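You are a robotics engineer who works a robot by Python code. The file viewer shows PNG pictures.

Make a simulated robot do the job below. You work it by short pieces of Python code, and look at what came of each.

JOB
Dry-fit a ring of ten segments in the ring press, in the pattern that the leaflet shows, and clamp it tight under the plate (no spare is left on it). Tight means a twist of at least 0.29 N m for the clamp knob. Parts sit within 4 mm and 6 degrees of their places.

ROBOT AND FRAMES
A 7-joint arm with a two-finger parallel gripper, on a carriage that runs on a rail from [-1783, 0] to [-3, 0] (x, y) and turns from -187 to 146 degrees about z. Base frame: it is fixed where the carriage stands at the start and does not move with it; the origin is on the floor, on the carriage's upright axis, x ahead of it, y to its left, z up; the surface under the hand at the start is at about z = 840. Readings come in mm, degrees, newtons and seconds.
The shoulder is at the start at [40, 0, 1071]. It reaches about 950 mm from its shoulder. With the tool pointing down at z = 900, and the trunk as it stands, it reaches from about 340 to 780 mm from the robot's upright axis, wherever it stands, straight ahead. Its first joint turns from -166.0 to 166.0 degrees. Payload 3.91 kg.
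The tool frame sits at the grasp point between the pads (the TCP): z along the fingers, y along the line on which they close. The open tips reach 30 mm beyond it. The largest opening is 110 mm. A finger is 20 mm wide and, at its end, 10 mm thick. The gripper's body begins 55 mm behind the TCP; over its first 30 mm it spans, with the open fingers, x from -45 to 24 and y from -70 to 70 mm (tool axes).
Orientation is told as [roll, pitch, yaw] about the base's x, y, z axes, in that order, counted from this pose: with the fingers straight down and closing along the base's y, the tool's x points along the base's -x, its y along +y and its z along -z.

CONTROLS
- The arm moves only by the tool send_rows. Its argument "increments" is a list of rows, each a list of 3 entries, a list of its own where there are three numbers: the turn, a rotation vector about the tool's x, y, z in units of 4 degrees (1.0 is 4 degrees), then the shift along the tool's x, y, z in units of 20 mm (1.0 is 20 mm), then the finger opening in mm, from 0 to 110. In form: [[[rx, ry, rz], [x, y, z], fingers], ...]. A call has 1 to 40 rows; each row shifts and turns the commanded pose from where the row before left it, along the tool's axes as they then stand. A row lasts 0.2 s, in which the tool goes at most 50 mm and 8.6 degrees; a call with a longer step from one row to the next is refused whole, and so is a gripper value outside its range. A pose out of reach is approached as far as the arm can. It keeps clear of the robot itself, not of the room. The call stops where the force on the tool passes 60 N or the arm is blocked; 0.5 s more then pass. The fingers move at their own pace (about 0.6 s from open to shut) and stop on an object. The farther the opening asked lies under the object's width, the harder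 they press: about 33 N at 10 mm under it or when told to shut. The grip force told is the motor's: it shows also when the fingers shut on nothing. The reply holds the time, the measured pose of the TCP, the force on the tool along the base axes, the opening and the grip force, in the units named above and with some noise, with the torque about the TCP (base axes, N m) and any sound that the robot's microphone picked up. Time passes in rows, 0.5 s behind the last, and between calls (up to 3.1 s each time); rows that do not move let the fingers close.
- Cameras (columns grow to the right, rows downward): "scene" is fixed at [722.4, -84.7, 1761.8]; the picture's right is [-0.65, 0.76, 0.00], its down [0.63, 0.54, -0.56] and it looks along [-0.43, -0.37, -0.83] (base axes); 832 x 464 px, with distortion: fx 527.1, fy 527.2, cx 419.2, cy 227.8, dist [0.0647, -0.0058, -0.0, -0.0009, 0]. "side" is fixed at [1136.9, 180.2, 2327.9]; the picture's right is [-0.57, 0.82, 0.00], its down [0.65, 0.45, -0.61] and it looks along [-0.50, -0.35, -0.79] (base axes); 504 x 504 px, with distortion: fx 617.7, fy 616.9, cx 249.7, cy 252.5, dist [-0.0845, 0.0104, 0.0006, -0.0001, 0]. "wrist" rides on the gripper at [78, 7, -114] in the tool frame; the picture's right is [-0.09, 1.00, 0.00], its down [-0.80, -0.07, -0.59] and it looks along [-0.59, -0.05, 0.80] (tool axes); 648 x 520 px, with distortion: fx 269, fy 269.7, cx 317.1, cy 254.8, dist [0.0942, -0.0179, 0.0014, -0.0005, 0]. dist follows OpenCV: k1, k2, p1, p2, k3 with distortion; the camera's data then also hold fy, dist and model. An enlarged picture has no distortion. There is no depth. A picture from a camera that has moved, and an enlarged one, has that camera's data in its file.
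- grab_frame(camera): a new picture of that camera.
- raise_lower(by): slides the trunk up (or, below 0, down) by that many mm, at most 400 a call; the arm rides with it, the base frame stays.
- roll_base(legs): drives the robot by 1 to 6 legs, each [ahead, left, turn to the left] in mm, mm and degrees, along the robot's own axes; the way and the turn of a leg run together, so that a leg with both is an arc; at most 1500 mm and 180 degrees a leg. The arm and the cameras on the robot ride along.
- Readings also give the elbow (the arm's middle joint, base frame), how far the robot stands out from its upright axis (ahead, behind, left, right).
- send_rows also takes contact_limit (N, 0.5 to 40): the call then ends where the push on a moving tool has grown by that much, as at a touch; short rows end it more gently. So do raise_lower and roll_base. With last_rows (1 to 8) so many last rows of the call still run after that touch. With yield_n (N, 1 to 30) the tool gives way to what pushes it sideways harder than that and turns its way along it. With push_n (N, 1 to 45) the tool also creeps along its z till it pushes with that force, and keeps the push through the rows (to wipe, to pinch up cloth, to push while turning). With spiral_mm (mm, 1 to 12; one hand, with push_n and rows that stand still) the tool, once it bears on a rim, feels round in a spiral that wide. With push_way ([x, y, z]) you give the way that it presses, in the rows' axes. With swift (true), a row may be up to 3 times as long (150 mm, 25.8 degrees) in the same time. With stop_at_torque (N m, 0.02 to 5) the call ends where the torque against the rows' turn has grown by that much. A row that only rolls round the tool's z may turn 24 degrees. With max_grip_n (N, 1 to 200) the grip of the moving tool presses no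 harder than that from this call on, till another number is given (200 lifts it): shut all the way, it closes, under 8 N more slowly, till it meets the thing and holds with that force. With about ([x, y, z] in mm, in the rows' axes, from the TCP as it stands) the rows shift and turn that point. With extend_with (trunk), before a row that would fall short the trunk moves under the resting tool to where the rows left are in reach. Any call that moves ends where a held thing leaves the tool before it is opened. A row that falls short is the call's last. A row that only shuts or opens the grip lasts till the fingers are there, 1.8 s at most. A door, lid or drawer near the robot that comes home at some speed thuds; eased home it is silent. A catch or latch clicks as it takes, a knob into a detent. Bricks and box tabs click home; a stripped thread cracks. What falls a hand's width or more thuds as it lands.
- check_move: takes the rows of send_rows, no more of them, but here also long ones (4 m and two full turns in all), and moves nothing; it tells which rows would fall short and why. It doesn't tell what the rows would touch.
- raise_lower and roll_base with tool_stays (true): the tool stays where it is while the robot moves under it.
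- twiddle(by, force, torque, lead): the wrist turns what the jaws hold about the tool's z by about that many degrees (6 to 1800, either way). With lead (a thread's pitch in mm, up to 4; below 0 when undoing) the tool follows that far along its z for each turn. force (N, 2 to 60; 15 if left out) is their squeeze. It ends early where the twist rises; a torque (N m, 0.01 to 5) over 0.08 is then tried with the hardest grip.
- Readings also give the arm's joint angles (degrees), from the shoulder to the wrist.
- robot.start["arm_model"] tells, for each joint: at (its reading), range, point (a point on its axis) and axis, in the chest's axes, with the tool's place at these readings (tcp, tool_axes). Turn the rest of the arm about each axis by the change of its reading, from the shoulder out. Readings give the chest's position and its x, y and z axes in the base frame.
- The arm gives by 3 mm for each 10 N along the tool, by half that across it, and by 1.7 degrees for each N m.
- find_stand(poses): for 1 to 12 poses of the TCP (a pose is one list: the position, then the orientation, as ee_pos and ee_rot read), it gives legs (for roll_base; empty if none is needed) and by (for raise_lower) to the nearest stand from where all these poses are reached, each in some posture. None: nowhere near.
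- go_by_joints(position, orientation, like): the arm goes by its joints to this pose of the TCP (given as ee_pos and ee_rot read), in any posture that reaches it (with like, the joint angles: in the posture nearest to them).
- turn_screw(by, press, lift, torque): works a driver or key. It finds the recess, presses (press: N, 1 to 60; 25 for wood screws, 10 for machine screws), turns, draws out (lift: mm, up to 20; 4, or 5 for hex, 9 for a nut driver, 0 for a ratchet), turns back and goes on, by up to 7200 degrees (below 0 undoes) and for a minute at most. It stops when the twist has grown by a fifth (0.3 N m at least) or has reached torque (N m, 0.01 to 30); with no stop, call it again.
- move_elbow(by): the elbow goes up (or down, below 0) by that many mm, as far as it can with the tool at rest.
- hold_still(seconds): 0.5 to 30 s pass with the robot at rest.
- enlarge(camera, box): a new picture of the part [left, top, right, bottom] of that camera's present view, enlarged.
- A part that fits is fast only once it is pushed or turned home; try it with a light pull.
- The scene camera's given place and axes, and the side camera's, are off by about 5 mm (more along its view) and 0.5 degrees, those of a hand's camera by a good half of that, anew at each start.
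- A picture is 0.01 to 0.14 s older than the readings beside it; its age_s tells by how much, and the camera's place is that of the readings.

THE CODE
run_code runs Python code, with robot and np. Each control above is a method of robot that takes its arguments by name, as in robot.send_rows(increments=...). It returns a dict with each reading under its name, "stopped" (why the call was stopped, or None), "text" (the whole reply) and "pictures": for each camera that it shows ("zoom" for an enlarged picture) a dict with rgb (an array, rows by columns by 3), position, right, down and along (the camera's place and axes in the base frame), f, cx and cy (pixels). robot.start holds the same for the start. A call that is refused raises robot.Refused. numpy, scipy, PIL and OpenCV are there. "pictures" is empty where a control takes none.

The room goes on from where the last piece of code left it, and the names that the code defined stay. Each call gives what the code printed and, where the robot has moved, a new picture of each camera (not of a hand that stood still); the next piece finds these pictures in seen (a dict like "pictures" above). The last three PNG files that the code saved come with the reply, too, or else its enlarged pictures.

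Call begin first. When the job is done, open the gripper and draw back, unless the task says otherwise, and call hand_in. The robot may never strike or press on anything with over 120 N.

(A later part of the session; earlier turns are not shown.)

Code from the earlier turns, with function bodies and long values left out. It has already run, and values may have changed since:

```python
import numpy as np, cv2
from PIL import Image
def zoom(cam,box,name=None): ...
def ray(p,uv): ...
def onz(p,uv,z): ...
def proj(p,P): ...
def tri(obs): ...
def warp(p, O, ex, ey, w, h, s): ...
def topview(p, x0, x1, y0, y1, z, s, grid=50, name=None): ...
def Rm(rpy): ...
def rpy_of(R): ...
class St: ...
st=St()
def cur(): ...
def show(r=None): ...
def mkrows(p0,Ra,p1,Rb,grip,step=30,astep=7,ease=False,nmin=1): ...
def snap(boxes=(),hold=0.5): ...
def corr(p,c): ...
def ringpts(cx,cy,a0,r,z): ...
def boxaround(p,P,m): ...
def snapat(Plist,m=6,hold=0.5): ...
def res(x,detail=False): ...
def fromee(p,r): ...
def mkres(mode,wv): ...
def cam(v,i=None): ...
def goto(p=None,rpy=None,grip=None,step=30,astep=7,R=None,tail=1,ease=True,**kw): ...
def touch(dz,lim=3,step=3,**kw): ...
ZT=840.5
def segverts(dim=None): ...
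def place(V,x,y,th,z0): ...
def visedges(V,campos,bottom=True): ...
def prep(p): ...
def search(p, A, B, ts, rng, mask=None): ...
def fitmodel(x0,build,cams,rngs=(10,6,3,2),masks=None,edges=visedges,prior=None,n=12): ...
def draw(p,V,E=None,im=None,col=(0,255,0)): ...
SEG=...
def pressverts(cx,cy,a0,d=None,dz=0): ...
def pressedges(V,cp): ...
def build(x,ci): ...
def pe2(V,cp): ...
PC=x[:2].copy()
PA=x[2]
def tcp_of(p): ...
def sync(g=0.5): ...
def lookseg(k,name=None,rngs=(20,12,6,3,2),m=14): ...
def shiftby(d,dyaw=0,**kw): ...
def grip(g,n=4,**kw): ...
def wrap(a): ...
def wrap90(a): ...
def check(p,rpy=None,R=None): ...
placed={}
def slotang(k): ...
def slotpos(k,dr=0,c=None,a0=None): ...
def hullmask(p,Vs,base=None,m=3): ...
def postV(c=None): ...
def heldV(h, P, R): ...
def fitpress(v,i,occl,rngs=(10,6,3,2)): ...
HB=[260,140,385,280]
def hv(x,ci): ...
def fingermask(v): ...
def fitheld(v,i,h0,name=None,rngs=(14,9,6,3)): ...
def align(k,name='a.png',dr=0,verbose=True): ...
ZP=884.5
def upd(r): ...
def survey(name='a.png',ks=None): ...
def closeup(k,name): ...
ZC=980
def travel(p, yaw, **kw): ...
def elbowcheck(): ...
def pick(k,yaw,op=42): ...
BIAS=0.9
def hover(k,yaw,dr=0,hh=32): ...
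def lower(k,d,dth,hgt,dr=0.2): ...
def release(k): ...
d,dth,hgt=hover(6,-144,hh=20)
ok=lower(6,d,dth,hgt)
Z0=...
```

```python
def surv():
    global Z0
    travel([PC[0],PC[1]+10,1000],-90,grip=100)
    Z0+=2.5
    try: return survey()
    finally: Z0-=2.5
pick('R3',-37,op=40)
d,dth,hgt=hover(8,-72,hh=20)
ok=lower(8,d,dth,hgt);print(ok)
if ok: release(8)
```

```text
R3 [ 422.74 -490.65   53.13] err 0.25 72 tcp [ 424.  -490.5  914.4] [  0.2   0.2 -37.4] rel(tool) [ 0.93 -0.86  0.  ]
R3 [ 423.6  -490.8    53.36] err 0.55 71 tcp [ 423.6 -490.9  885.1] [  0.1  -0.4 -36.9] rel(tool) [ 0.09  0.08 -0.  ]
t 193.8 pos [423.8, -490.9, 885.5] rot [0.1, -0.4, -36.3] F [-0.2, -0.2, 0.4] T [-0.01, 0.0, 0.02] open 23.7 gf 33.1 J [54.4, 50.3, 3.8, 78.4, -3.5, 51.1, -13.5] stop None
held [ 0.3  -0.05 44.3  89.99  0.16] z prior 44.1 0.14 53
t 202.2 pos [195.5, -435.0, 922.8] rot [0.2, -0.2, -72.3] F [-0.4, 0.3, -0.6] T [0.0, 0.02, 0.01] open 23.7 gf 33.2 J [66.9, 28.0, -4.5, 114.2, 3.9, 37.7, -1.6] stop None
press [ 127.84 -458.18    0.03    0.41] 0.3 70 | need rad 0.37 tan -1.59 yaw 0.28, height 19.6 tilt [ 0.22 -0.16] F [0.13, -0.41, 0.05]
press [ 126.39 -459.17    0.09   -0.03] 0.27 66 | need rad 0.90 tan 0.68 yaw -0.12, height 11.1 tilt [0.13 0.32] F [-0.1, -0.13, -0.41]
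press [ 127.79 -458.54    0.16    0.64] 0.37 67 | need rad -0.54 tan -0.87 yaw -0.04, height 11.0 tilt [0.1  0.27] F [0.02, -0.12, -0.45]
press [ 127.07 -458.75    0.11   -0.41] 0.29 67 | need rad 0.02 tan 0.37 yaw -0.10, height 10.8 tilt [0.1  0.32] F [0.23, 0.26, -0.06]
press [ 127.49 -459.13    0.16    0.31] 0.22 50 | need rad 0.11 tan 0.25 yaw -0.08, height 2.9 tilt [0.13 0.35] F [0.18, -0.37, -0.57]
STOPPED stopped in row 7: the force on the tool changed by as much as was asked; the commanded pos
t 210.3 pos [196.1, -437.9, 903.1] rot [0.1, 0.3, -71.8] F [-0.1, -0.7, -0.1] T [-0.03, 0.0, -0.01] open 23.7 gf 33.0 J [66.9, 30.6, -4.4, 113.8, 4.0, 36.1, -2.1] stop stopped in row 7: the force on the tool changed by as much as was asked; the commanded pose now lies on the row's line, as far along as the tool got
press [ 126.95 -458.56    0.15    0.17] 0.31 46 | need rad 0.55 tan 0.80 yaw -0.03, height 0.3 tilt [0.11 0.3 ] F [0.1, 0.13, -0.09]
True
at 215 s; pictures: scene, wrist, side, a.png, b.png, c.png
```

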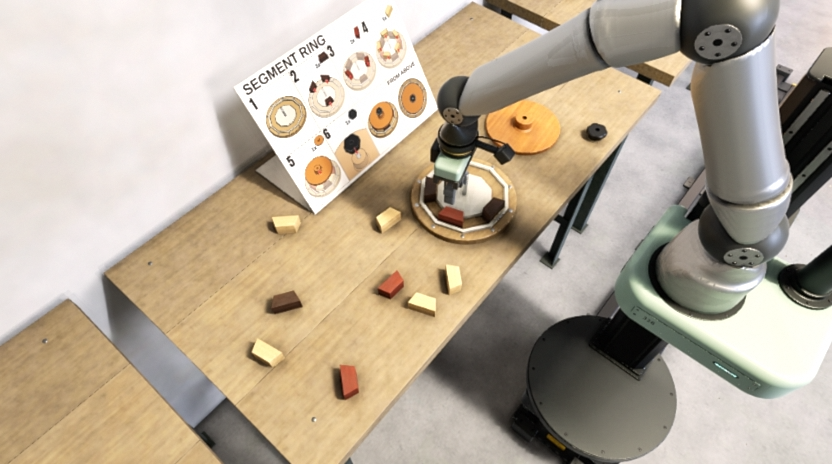

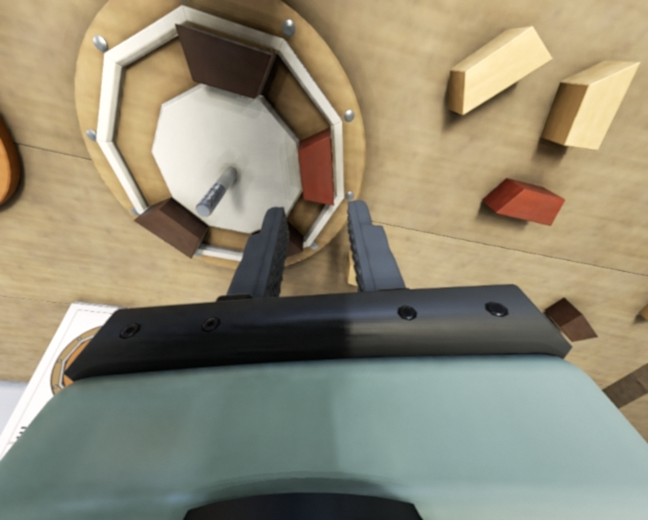

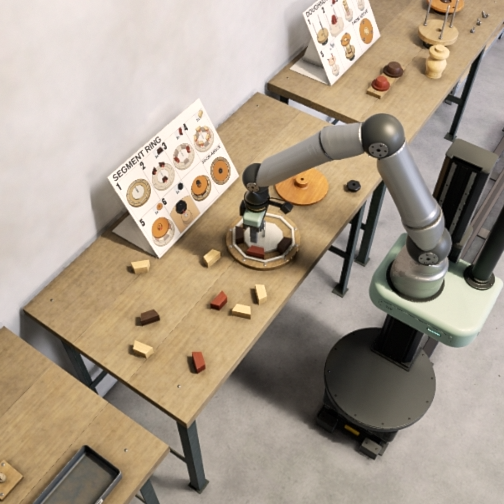

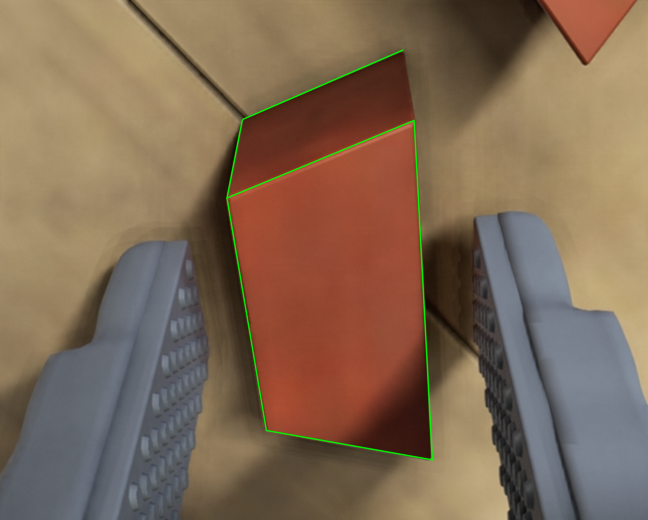

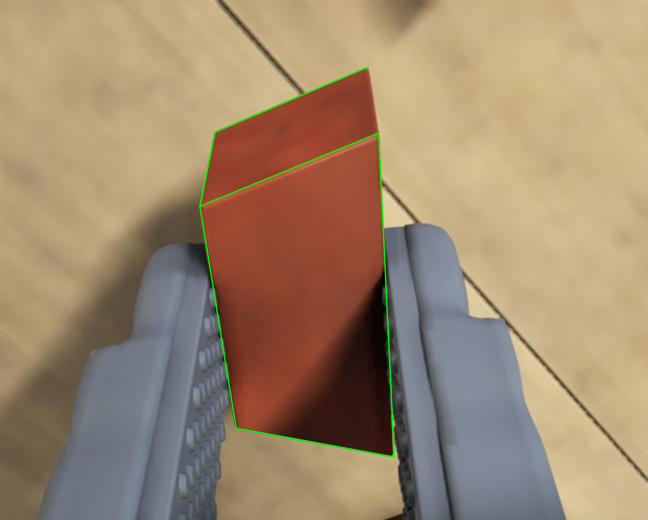

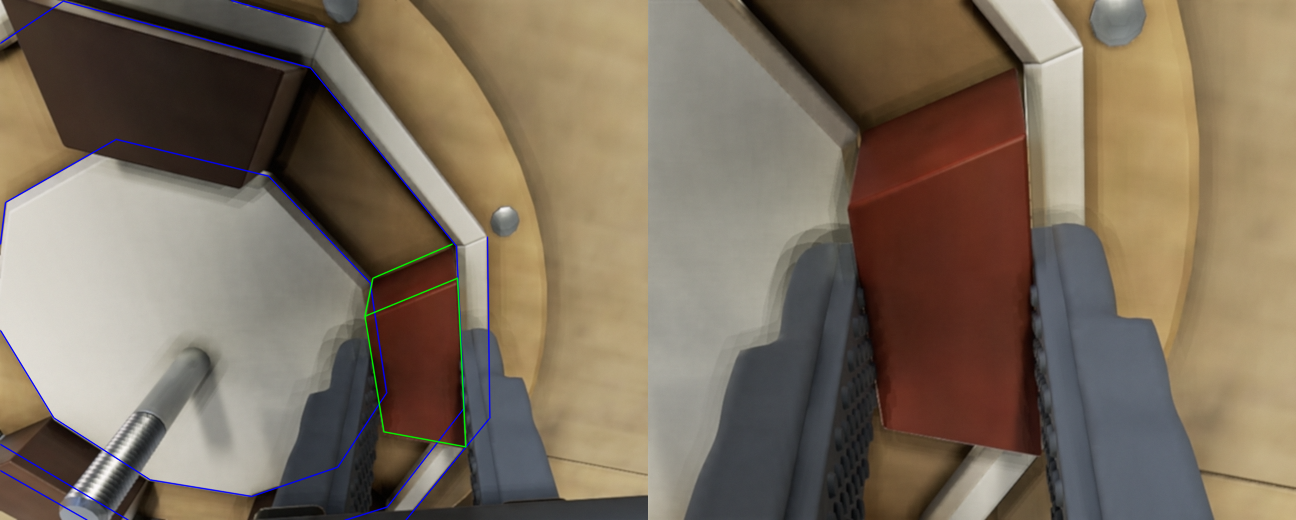

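```python
pick('R2',-2,op=40)
d,dth,hgt=hover(2,-108,hh=20)
ok=lower(2,d,dth,hgt);print(ok)
if ok: release(2);o=surv()
```

```text
R2 [ 391.36 -431.    -91.83] err 0.34 71 tcp [ 389.4 -431.1  915.8] [-0.2  0.2 -2.1] rel(tool) [-1.94  0.2  -0.01]
R2 [ 391.37 -431.22  -91.7 ] err 0.43 54 tcp [ 390.3 -430.6  885.4] [-0.1  0.2 -1.7] rel(tool) [-1.07 -0.62 -0.  ]
t 224.9 pos [390.8, -430.2, 885.8] rot [0.0, 0.2, -1.7] F [0.4, -0.5, 0.5] T [-0.01, 0.0, 0.02] open 23.7 gf 32.9 J [58.7, 42.6, 11.1, 95.1, -11.2, 43.4, -40.7] stop None
held [ -1.    -0.04  43.7  -89.95  -0.47] z prior 44.4 0.2 52
t 234.2 pos [56.8, -436.9, 922.9] rot [-0.3, -0.1, -108.1] F [0.7, 0.1, -0.4] T [0.01, 0.0, -0.02] open 23.7 gf 33.5 J [75.3, 26.1, -14.5, 119.0, 10.3, 36.0, 11.5] stop None
press [ 125.59 -458.38    0.03    0.52] 0.27 57 | need rad 0.60 tan -0.82 yaw 0.24, height 19.5 tilt [-0.21 -0.07] F [0.09, 0.45, -0.75]
press [ 126.42 -458.97   -0.14   -0.21] 0.21 48 | need rad -1.01 tan 0.65 yaw -0.33, height 11.8 tilt [-0.3  -0.09] F [0.2, 0.39, -0.53]
press [ 126.58 -458.35    0.06    0.23] 0.2 58 | need rad 0.74 tan -0.29 yaw 0.29, height 11.8 tilt [-0.3  -0.05] F [-0.17, 0.06, -0.06]
press [ 125.54 -458.41    0.03   -0.01] 0.26 59 | need rad -0.13 tan 0.26 yaw 0.30, height 11.6 tilt [-0.28 -0.1 ] F [-0.13, 0.07, -0.21]
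press [ 125.99 -458.84   -0.04   -0.17] 0.22 47 | need rad -0.40 tan -1.27 yaw 0.14, height 3.6 tilt [-0.18 -0.09] F [0.56, -0.45, 0.13]
STOPPED stopped in row 6: the force on the tool changed by as much as was asked; the commanded pos
t 243.7 pos [58.1, -434.7, 903.0] rot [-0.1, -0.1, -107.8] F [0.3, -1.0, -0.2] T [0.01, 0.01, -0.02] open 23.7 gf 32.9 J [76.0, 28.2, -13.7, 119.8, 11.4, 33.2, 10.0] stop stopped in row 6: the force on the tool changed by as much as was asked; the commanded pose now lies on the row's line, as far along as the tool got
press [ 126.64 -458.49   -0.04    0.32] 0.11 34 | need rad 0.02 tan 0.67 yaw -0.24, height 0.1 tilt [-0.13 -0.08] F [-0.22, -0.45, 0.22]
True
press [ 126.13 -459.23    0.07    0.38] 0.17 144
slot 0 D3 rad 0.72 tan 0.44 yaw 0.44 0.26 47
slot 4 D2 rad 0.51 tan -0.59 yaw -0.37 0.36 47
slot 6 D1 rad 0.62 tan 0.65 yaw 1.37 0.44 45
slot 8 R3 rad -0.51 tan -0.75 yaw 0.26 0.59 47
slot 2 R2 rad 0.78 tan -1.51 yaw 0.62 0.24 39
at 250 s; pictures: scene, wrist, side, b.png, c.png, a.png
```

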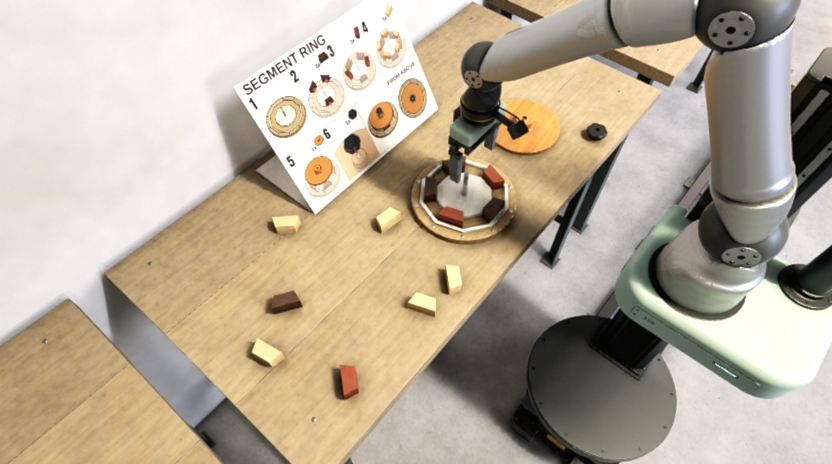

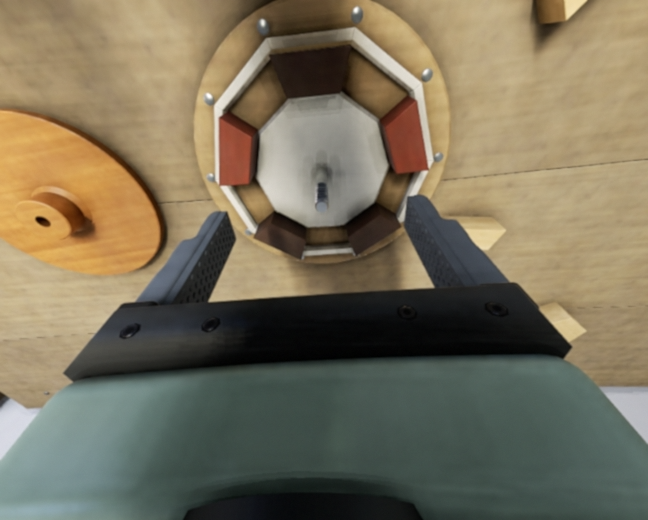

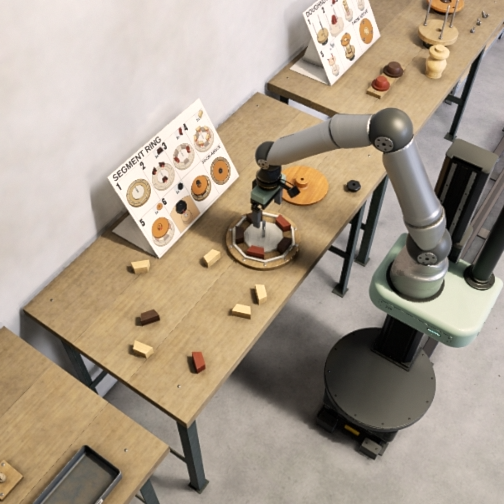

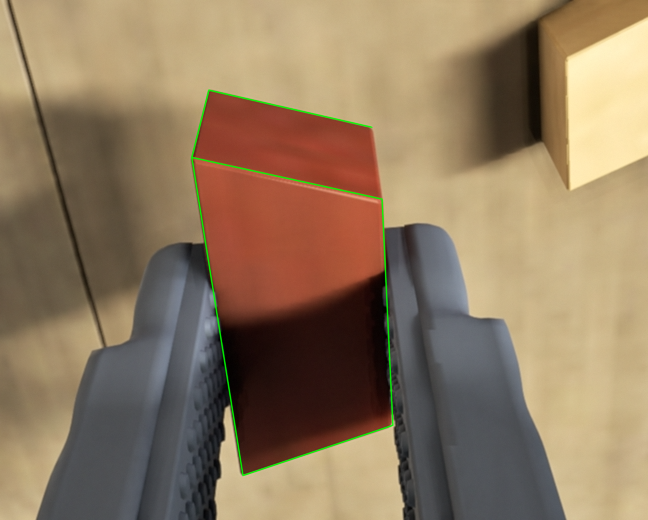

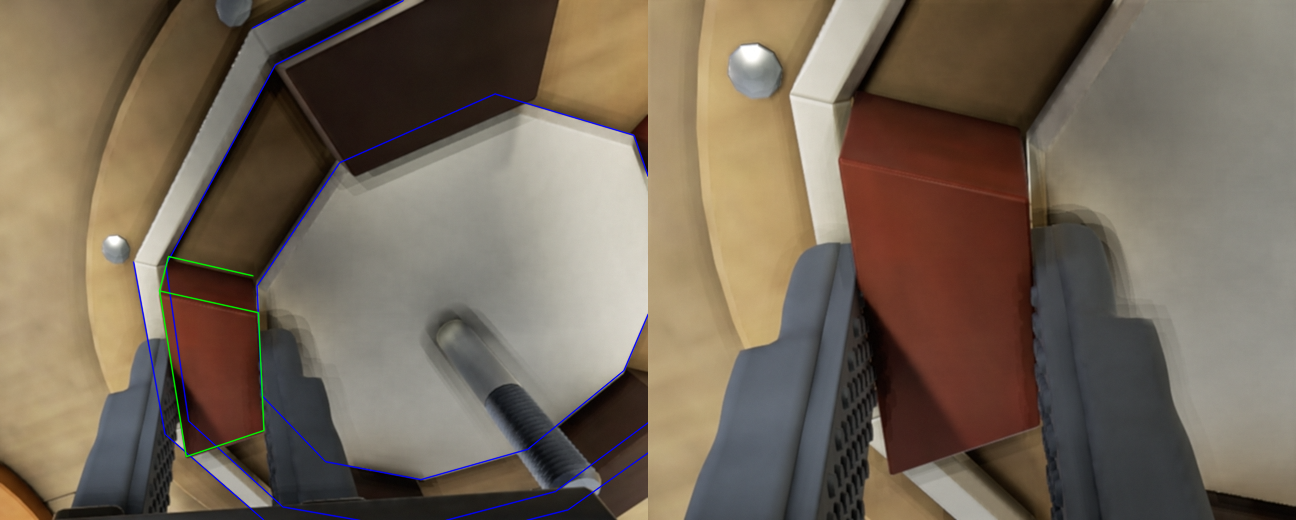

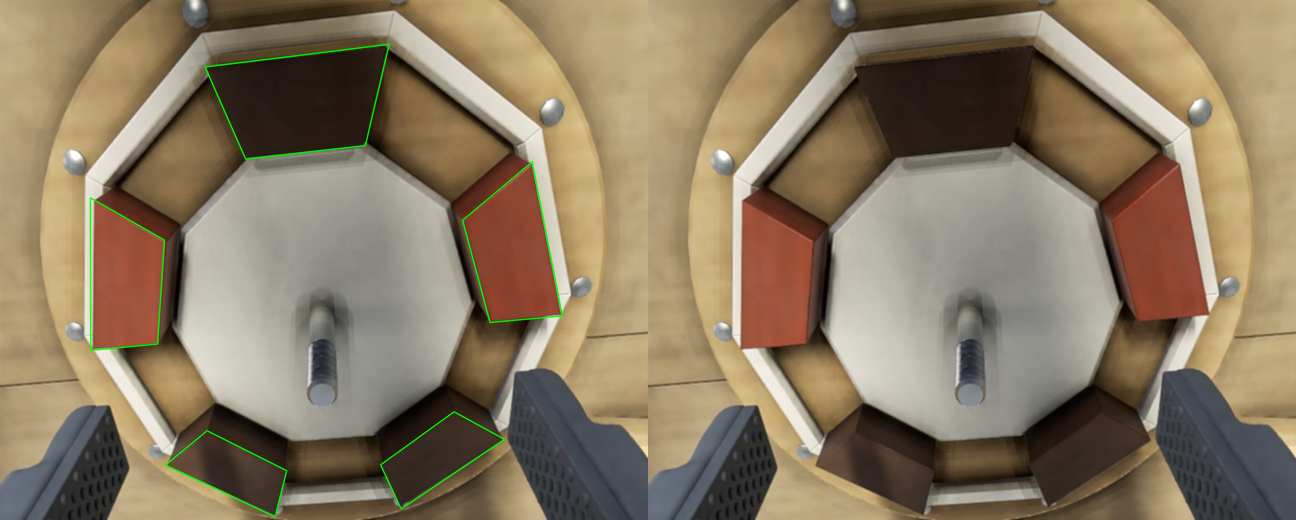

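```python
from scipy.spatial import ConvexHull
def raymask(Vs,base=None,m=1.5):
    eq=[ConvexHull(V).equations for V in Vs]
    def f(p,q,X):
        a=p['position'];d=X-a
        for E in eq:
            num=-(E[:,:3]@a+E[:,3]-m);den=E[:,:3]@d
            with np.errstate(all='ignore'): t=num/den
            t0=max([0]+list(t[den<0]));t1=min([1]+list(t[den>0]))
            if t0<t1: return True
        return base(p,q,X) if base else False
    return f
def fitpress(v,i,occl,rngs=(8,5,3,2)):
    p=cam(v,i)
    Vs=list(occl)+[postV()]+[place(segverts(),*slotpos(k),slotang(k),861) for k in placed]
    mk=raymask(Vs,fingermask(v),2.5)
    x,e,n=fitmodel([PC[0],PC[1],PA,0],lambda x,ci:pressverts(x[0],x[1],x[2],dz=x[3]),[p],rngs,[mk],edges=pe2,n=12,prior=lambda x:np.r_[x[3]/.7,(x[2]-PA)/.15])
    return x,e,n
def align(k,name='a.png',dr=0,dt=None):
    dt=st.dt if dt is None else dt
    inner=-1 if st.h[3]>0 else 1
    v=snap([HB,[30,0,400,300] if inner<0 else [250,0,620,300]])
    p=cam(v,1);P,R=tcp_of(p);V=heldV(st.h,P,R)
    x,e,n=fitpress(v,1,[V])
    c=V[:4].mean(0);o=V[:2].mean(0)-V[2:4].mean(0);th=np.degrees(np.arctan2(o[1],o[0]));a=np.radians(slotang(k))
    d=slotpos(k,dr,x[:2],x[2])+dt*np.array([-np.sin(a),np.cos(a)])-c[:2];dth=wrap(slotang(k)+x[2]-th)
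    hgt=c[2]-(Z0+x[3])
    print('press',np.round(x,2),round(e,2),n,'| need rad %.2f tan %.2f yaw %.2f, height %.1f'%(d@[np.cos(a),np.sin(a)],d@[-np.sin(a),np.cos(a)],dth,hgt),'tilt',np.round(rpy_of(R)[:2],2),'F',st.r.get('mean force'))
    if name:
        Vp=pressverts(x[0],x[1],x[2],dz=x[3]);im=draw(p,Vp,pe2(Vp,p['position']),col=(0,0,255));draw(p,V,im=im)
        Image.fromarray(np.hstack([im,v['z'][0]['rgb']])).save(name)
    st.v=v;st.px=x
    return d,dth,hgt
st.dt=0
pick('L2',-69,op=40)
d,dth,hgt=hover(7,-108,dr=6,hh=36)
```

```text
L2 [ 379.08 -360.95   20.69] err 0.46 72 tcp [ 378.2 -359.4  914.4] [ -0.1   0.1 -69.1] rel(tool) [-1.78  0.24 -0.  ]
L2 [ 380.08 -362.45   20.7 ] err 0.61 71 tcp [ 380.4 -362.8  884.3] [ -0.1   0.1 -69. ] rel(tool) [ 0.48 -0.19  0.  ]
t 259.5 pos [380.1, -362.6, 884.9] rot [-0.1, 0.1, -69.0] F [-0.2, 0.0, 0.0] T [-0.02, -0.04, 0.02] open 23.6 gf 33.0 J [45.6, 35.8, -1.3, 107.8, 1.1, 36.5, 21.5] stop None
held [ 0.66 -0.09 43.52 90.    0.91] z prior 43.4 0.21 53
t 267.4 pos [200.3, -483.5, 937.5] rot [-0.1, 0.1, -108.0] F [0.0, 0.5, -0.6] T [-0.01, -0.04, 0.01] open 23.6 gf 32.6 J [62.1, 32.1, -12.3, 104.2, 9.3, 44.6, 28.8] stop None
press [ 126.55 -458.66    0.05    0.18] 0.15 76 | need rad 0.54 tan -0.52 yaw 0.04, height 35.9 tilt [-0.01  0.01] F [0.11, -0.13, -0.14]
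at 268 s; pictures: scene, wrist, side, a.png, b.png, c.png
```

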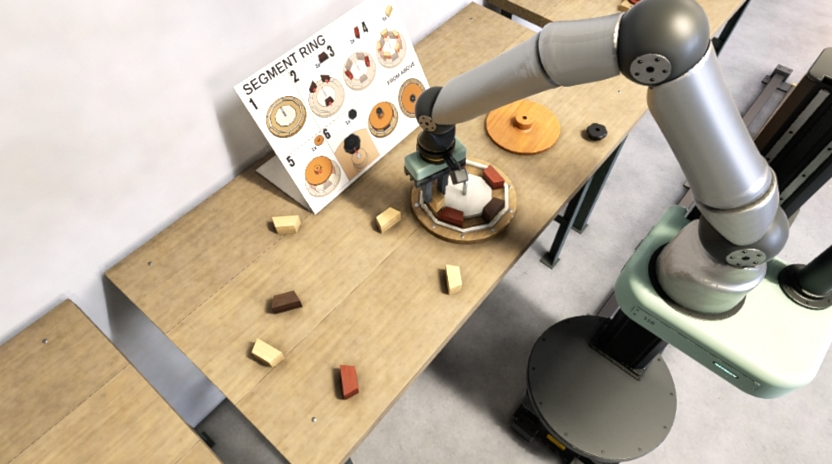

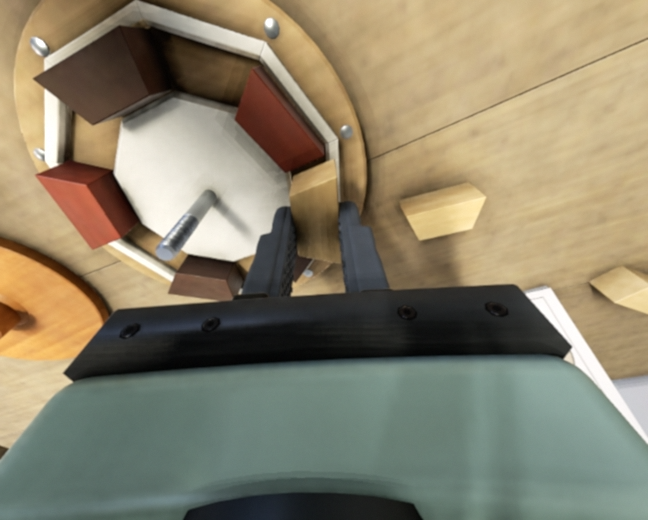

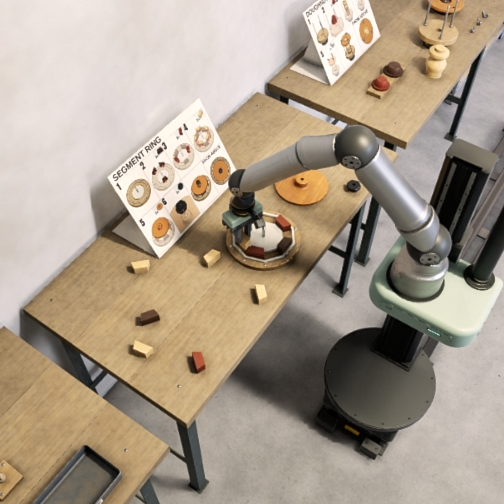

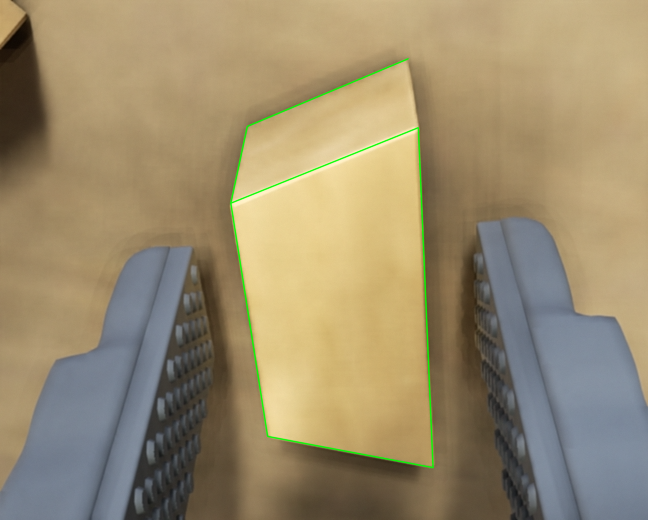

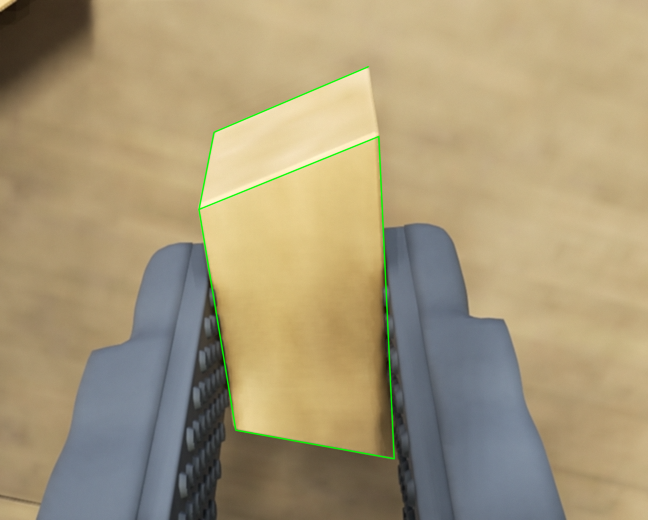

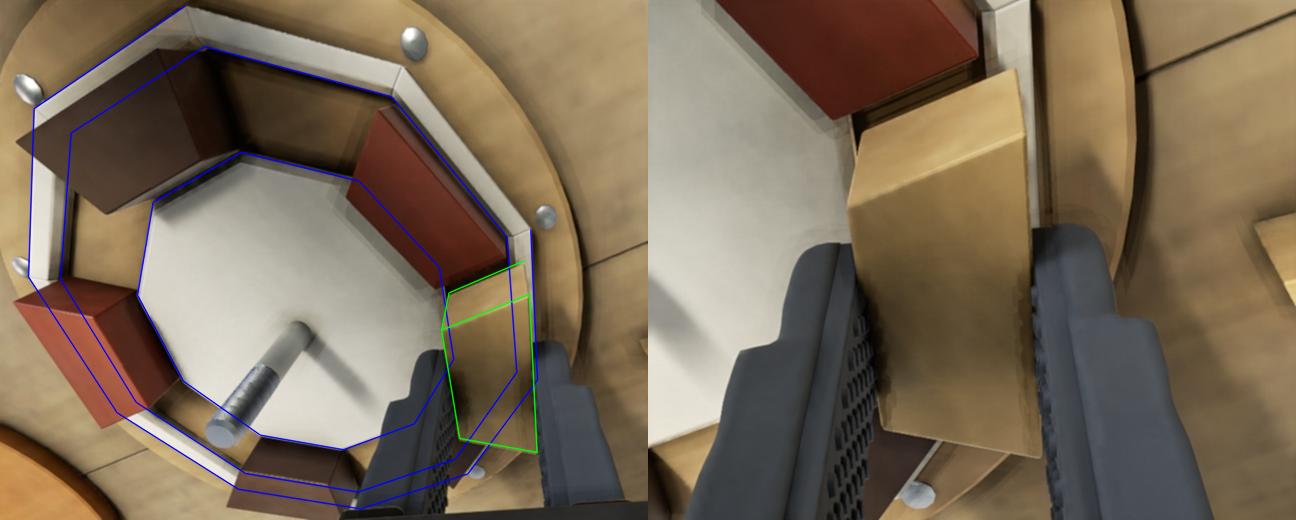

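```python
def wedge(k,d,dth,hgt):
    shiftby([d[0],d[1],32-hgt],dth,step=5)
    r=touch(32-13,3,2.0)
    d,dth,hgt=align(k,None,2.0)
    if r['stopped']: return None
    r=shiftby([d[0],d[1],12.5-hgt],dth,step=.8,ease=False,contact_limit=5)
    d,dth,hgt=align(k,None,0.3)
    r=shiftby([d[0],d[1],0],0,step=.5,ease=False,contact_limit=6)
    return align(k,'c.png',0.3)
w=wedge(7,d,dth,hgt)
```

```text
press [ 126.39 -458.8    -0.05   -0.05] 0.24 49 | need rad -3.79 tan -0.15 yaw 0.02, height 13.3 tilt [-0.05  0.07] F [-0.31, 0.25, -0.29]
press [ 127.1  -458.19   -0.02    0.54] 0.24 65 | need rad -2.35 tan 0.22 yaw 0.04, height 11.2 tilt [-0.06  0.06] F [0.29, 0.2, -0.44]
press [ 126.73 -458.08    0.03    0.89] 0.15 74 | need rad 0.23 tan 0.31 yaw 0.03, height 12.1 tilt [-0.07  0.06] F [0.19, 0.04, -0.11]
at 275 s; pictures: scene, wrist, side, c.png
```

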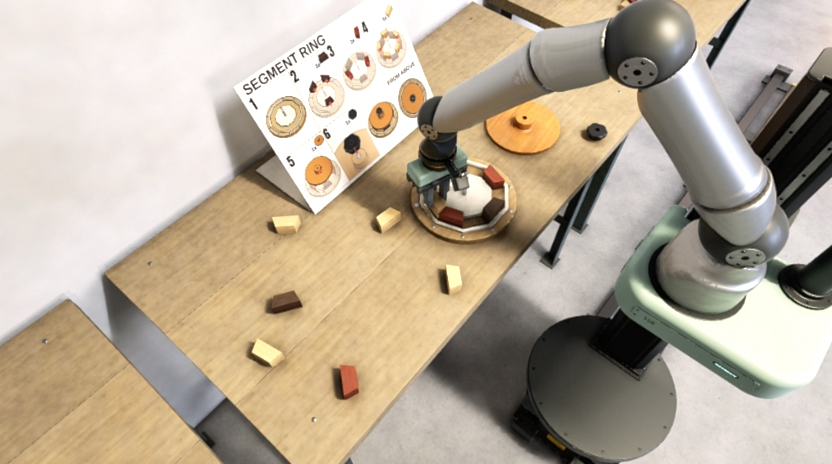

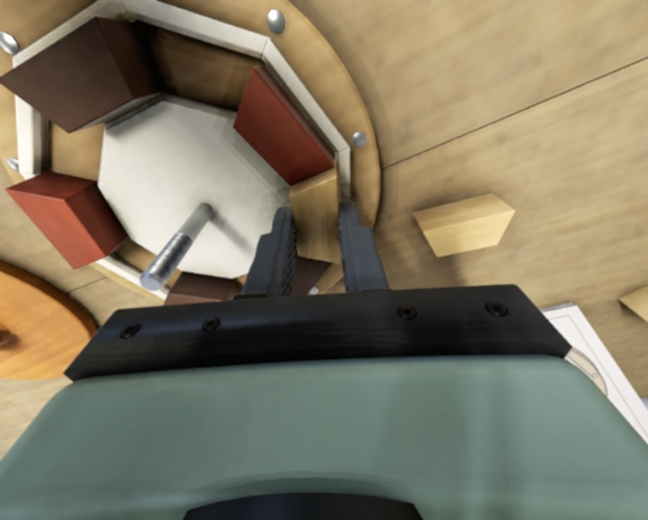

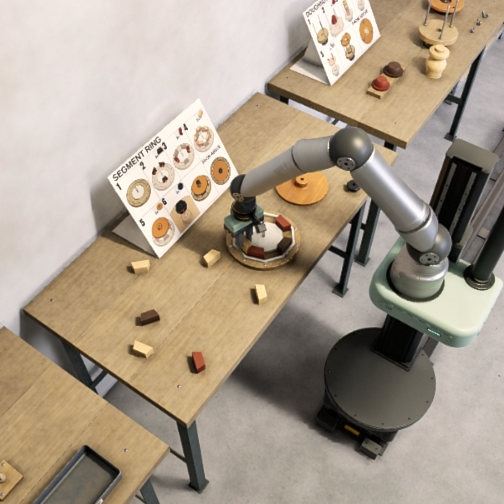

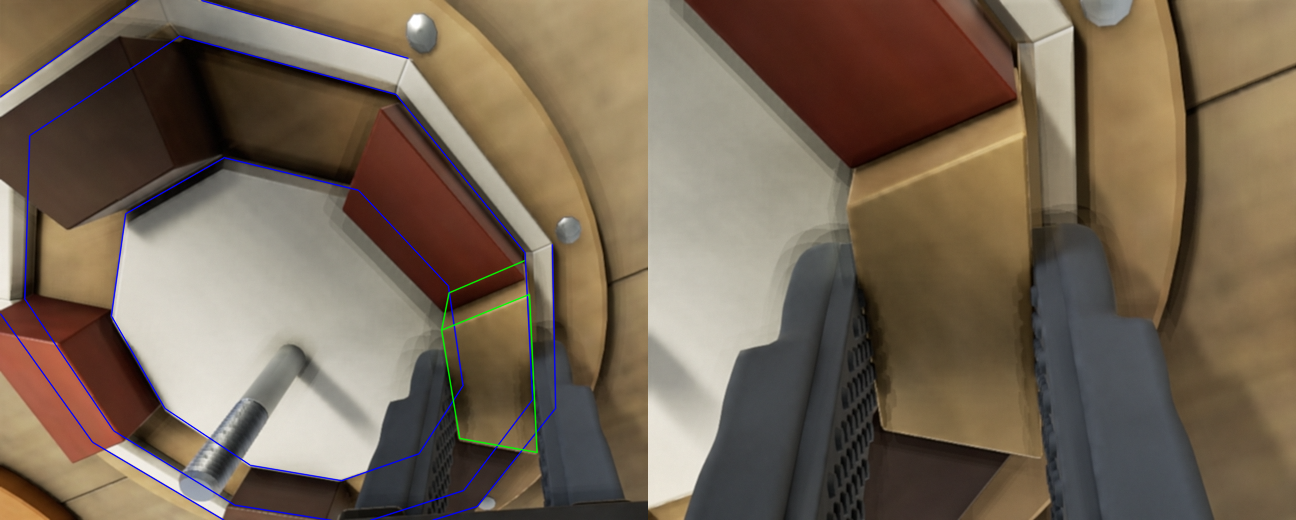

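```python
def seat(k,hgt):
    r=touch(hgt+3,4,0.9);show()
    d,dth,hgt=align(k,'c.png',0.3)
    return bool(r['stopped']) and abs(hgt)<1.6
ok=seat(7,w[2]);print(ok)
if ok: release(7);o=surv()
```

```text
STOPPED stopped in row 16: the force on the tool changed by as much as was asked; the commanded po
t 278.9 pos [194.2, -483.5, 902.6] rot [-0.1, 0.1, -108.0] F [0.0, -0.3, 0.5] T [0.03, 0.02, 0.0] open 23.6 gf 33.3 J [63.2, 35.3, -11.7, 105.6, 10.5, 40.1, 27.2] stop stopped in row 16: the force on the tool changed by as much as was asked; the commanded pose now lies on the row's line, as far along as the tool got
press [ 126.8  -459.16    0.02    0.5 ] 0.08 52 | need rad 1.00 tan 0.05 yaw 0.04, height 0.8 tilt [ 0.08 -0.08] F [0.21, -0.39, 0.42]
True
press [ 126.01 -457.69    0.03    0.71] 0.15 166
slot 0 D3 rad 0.43 tan 0.40 yaw -0.26 0.69 45
slot 4 D2 rad 0.57 tan -0.53 yaw -0.18 0.3 46
slot 6 D1 rad 0.40 tan 0.64 yaw 0.47 0.64 47
slot 8 R3 rad -0.43 tan -0.35 yaw 0.07 0.33 48
slot 2 R2 rad 0.67 tan -1.40 yaw 0.88 0.3 41
slot 7 L2 rad -0.53 tan 0.05 yaw 0.36 0.35 38
at 286 s; pictures: scene, wrist, side, c.png, a.png
```

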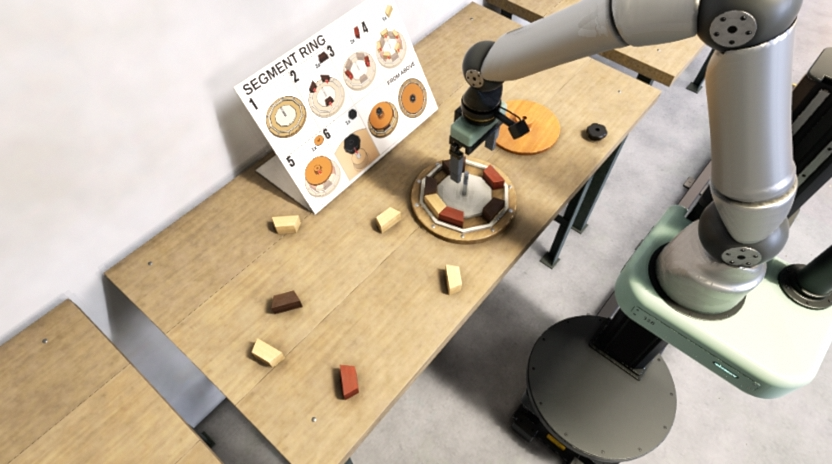

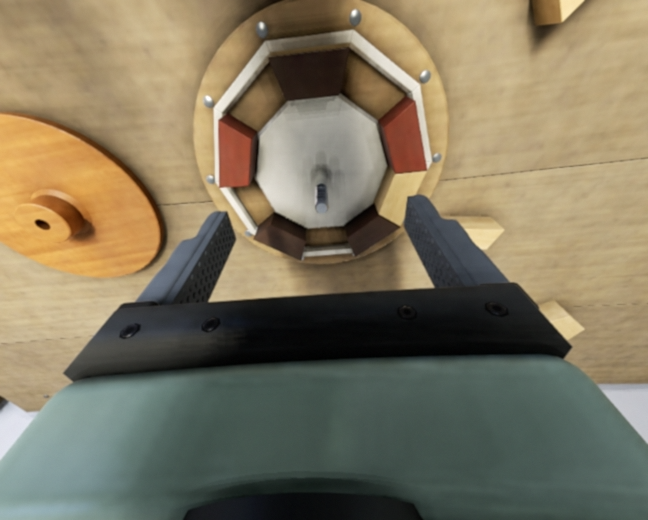

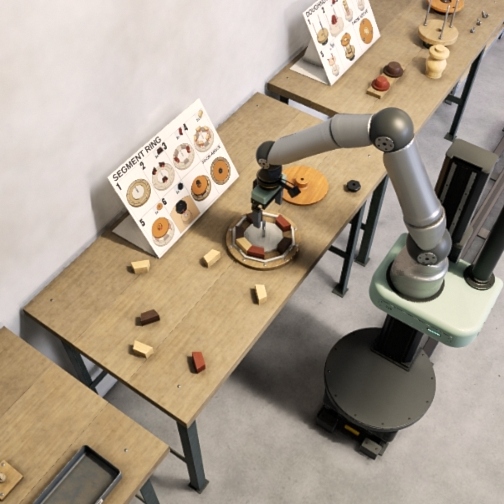

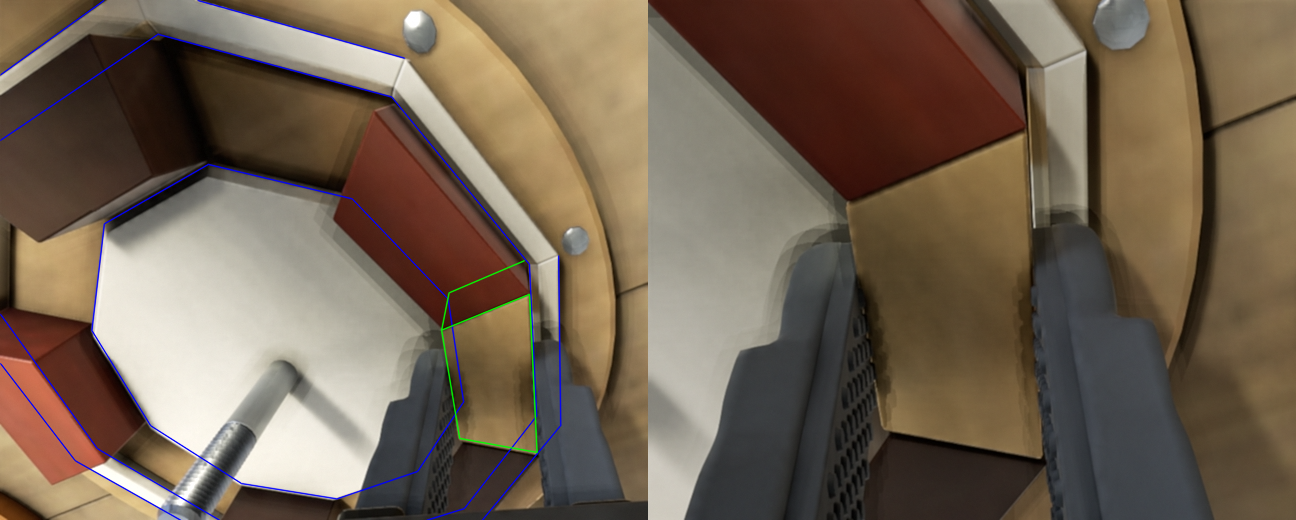

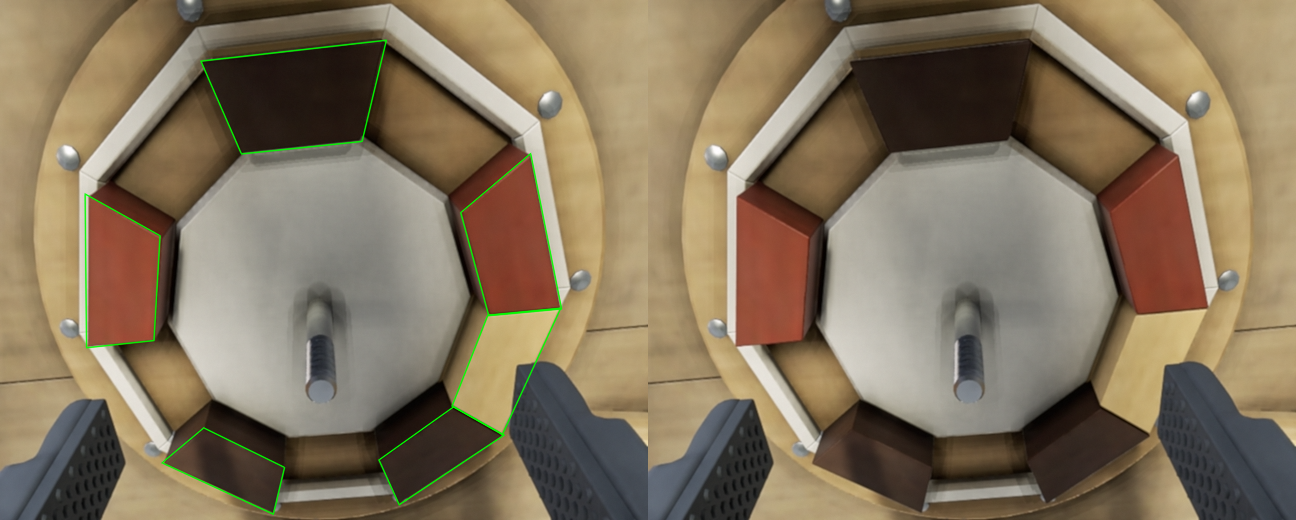

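```python
def dolight(name,y0,k,y1,dt=0):
    st.dt=dt
    pick(name,y0,op=40)
    d,dth,hgt=hover(k,y1,dr=6,hh=36)
    w=wedge(k,d,dth,hgt)
    if w is None or np.linalg.norm(w[0])>1.3: print('check');return False
    ok=seat(k,w[2]);print(ok)
    if ok: release(k)
    return ok
ok=dolight('L3',-7,1,36,dt=-0.1)
if ok: o=surv()
```

```text
L3 [ 280.9  -545.01   82.88] err 0.3 54 tcp [ 278.  -544.9  915. ] [ 0.2  0.  -7.3] rel(tool) [-2.93  0.23 -0.  ]
L3 [ 280.37 -545.18   83.03] err 0.48 66 tcp [ 280.9 -545.5  884.5] [ 0.2  0.1 -7.3] rel(tool) [0.6  0.23 0.  ]
t 295.4 pos [281.0, -545.9, 885.1] rot [0.3, 0.0, -6.8] F [0.1, -0.8, -0.2] T [0.03, 0.0, 0.01] open 23.7 gf 33.1 J [70.7, 47.2, 7.0, 84.9, -6.7, 48.5, -54.8] stop None
held [ 0.92 -0.07 42.85 90.   -0.26] z prior 43.6 0.18 53
t 303.8 pos [82.4, -394.6, 936.5] rot [0.1, 0.0, 36.0] F [-0.8, -0.5, -0.3] T [-0.03, 0.0, 0.01] open 23.7 gf 33.4 J [96.9, 19.9, 14.8, 126.1, -8.8, 35.0, -111.7] stop None
press [ 127.43 -458.85   -0.01   -1.78] 0.28 49 | need rad -0.15 tan -0.74 yaw 0.04, height 37.0 tilt [0.02 0.03] F [-0.57, -0.15, -0.57]
press [ 128.53 -460.03    0.02   -4.35] 0.37 39 | need rad -5.70 tan -0.05 yaw -0.00, height 15.3 tilt [0.05 0.03] F [-0.07, 0.11, -0.43]
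press [ 126.9  -458.05    0.02    0.4 ] 0.11 54 | need rad -0.17 tan -0.13 yaw 0.05, height 10.4 tilt [-0.03  0.07] F [-0.29, -0.2, -0.21]
press [ 126.88 -458.17    0.05   -0.26] 0.1 54 | need rad 0.85 tan -0.05 yaw 0.06, height 10.4 tilt [0.02 0.05] F [-0.33, -0.23, -0.76]
STOPPED stopped in row 12: the force on the tool changed by as much as was asked; the commanded po
t 314.8 pos [86.1, -397.3, 903.1] rot [0.1, 0.0, 36.0] F [-0.6, 0.5, -0.5] T [0.04, 0.02, 0.0] open 23.7 gf 32.9 J [94.8, 24.7, 13.1, 126.2, -10.9, 30.1, -109.3] stop stopped in row 12: the force on the tool changed by as much as was asked; the commanded pose now lies on the row's line, as far along as the tool got
press [ 126.54 -457.6     0.05    0.06] 0.09 45 | need rad 0.23 tan 0.08 yaw 0.07, height 1.1 tilt [ 0.13 -0.  ] F [-0.05, 0.08, 0.55]
True
press [ 126.48 -458.7     0.07    0.38] 0.13 133
slot 0 D3 rad 0.69 tan 0.90 yaw 0.39 0.27 48
slot 4 D2 rad 0.60 tan -0.52 yaw -0.40 0.4 47
slot 6 D1 rad 0.38 tan 0.56 yaw 0.44 0.47 48
slot 8 R3 rad -0.49 tan -0.37 yaw 0.03 0.29 48
slot 2 R2 rad -0.04 tan -0.80 yaw 0.05 0.22 45
slot 7 L2 rad -0.58 tan -0.00 yaw 0.27 0.35 38
slot 1 L3 rad -0.03 tan 0.05 yaw -0.13 0.61 48
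at 324 s; pictures: scene, wrist, side, b.png, c.png, a.png
```

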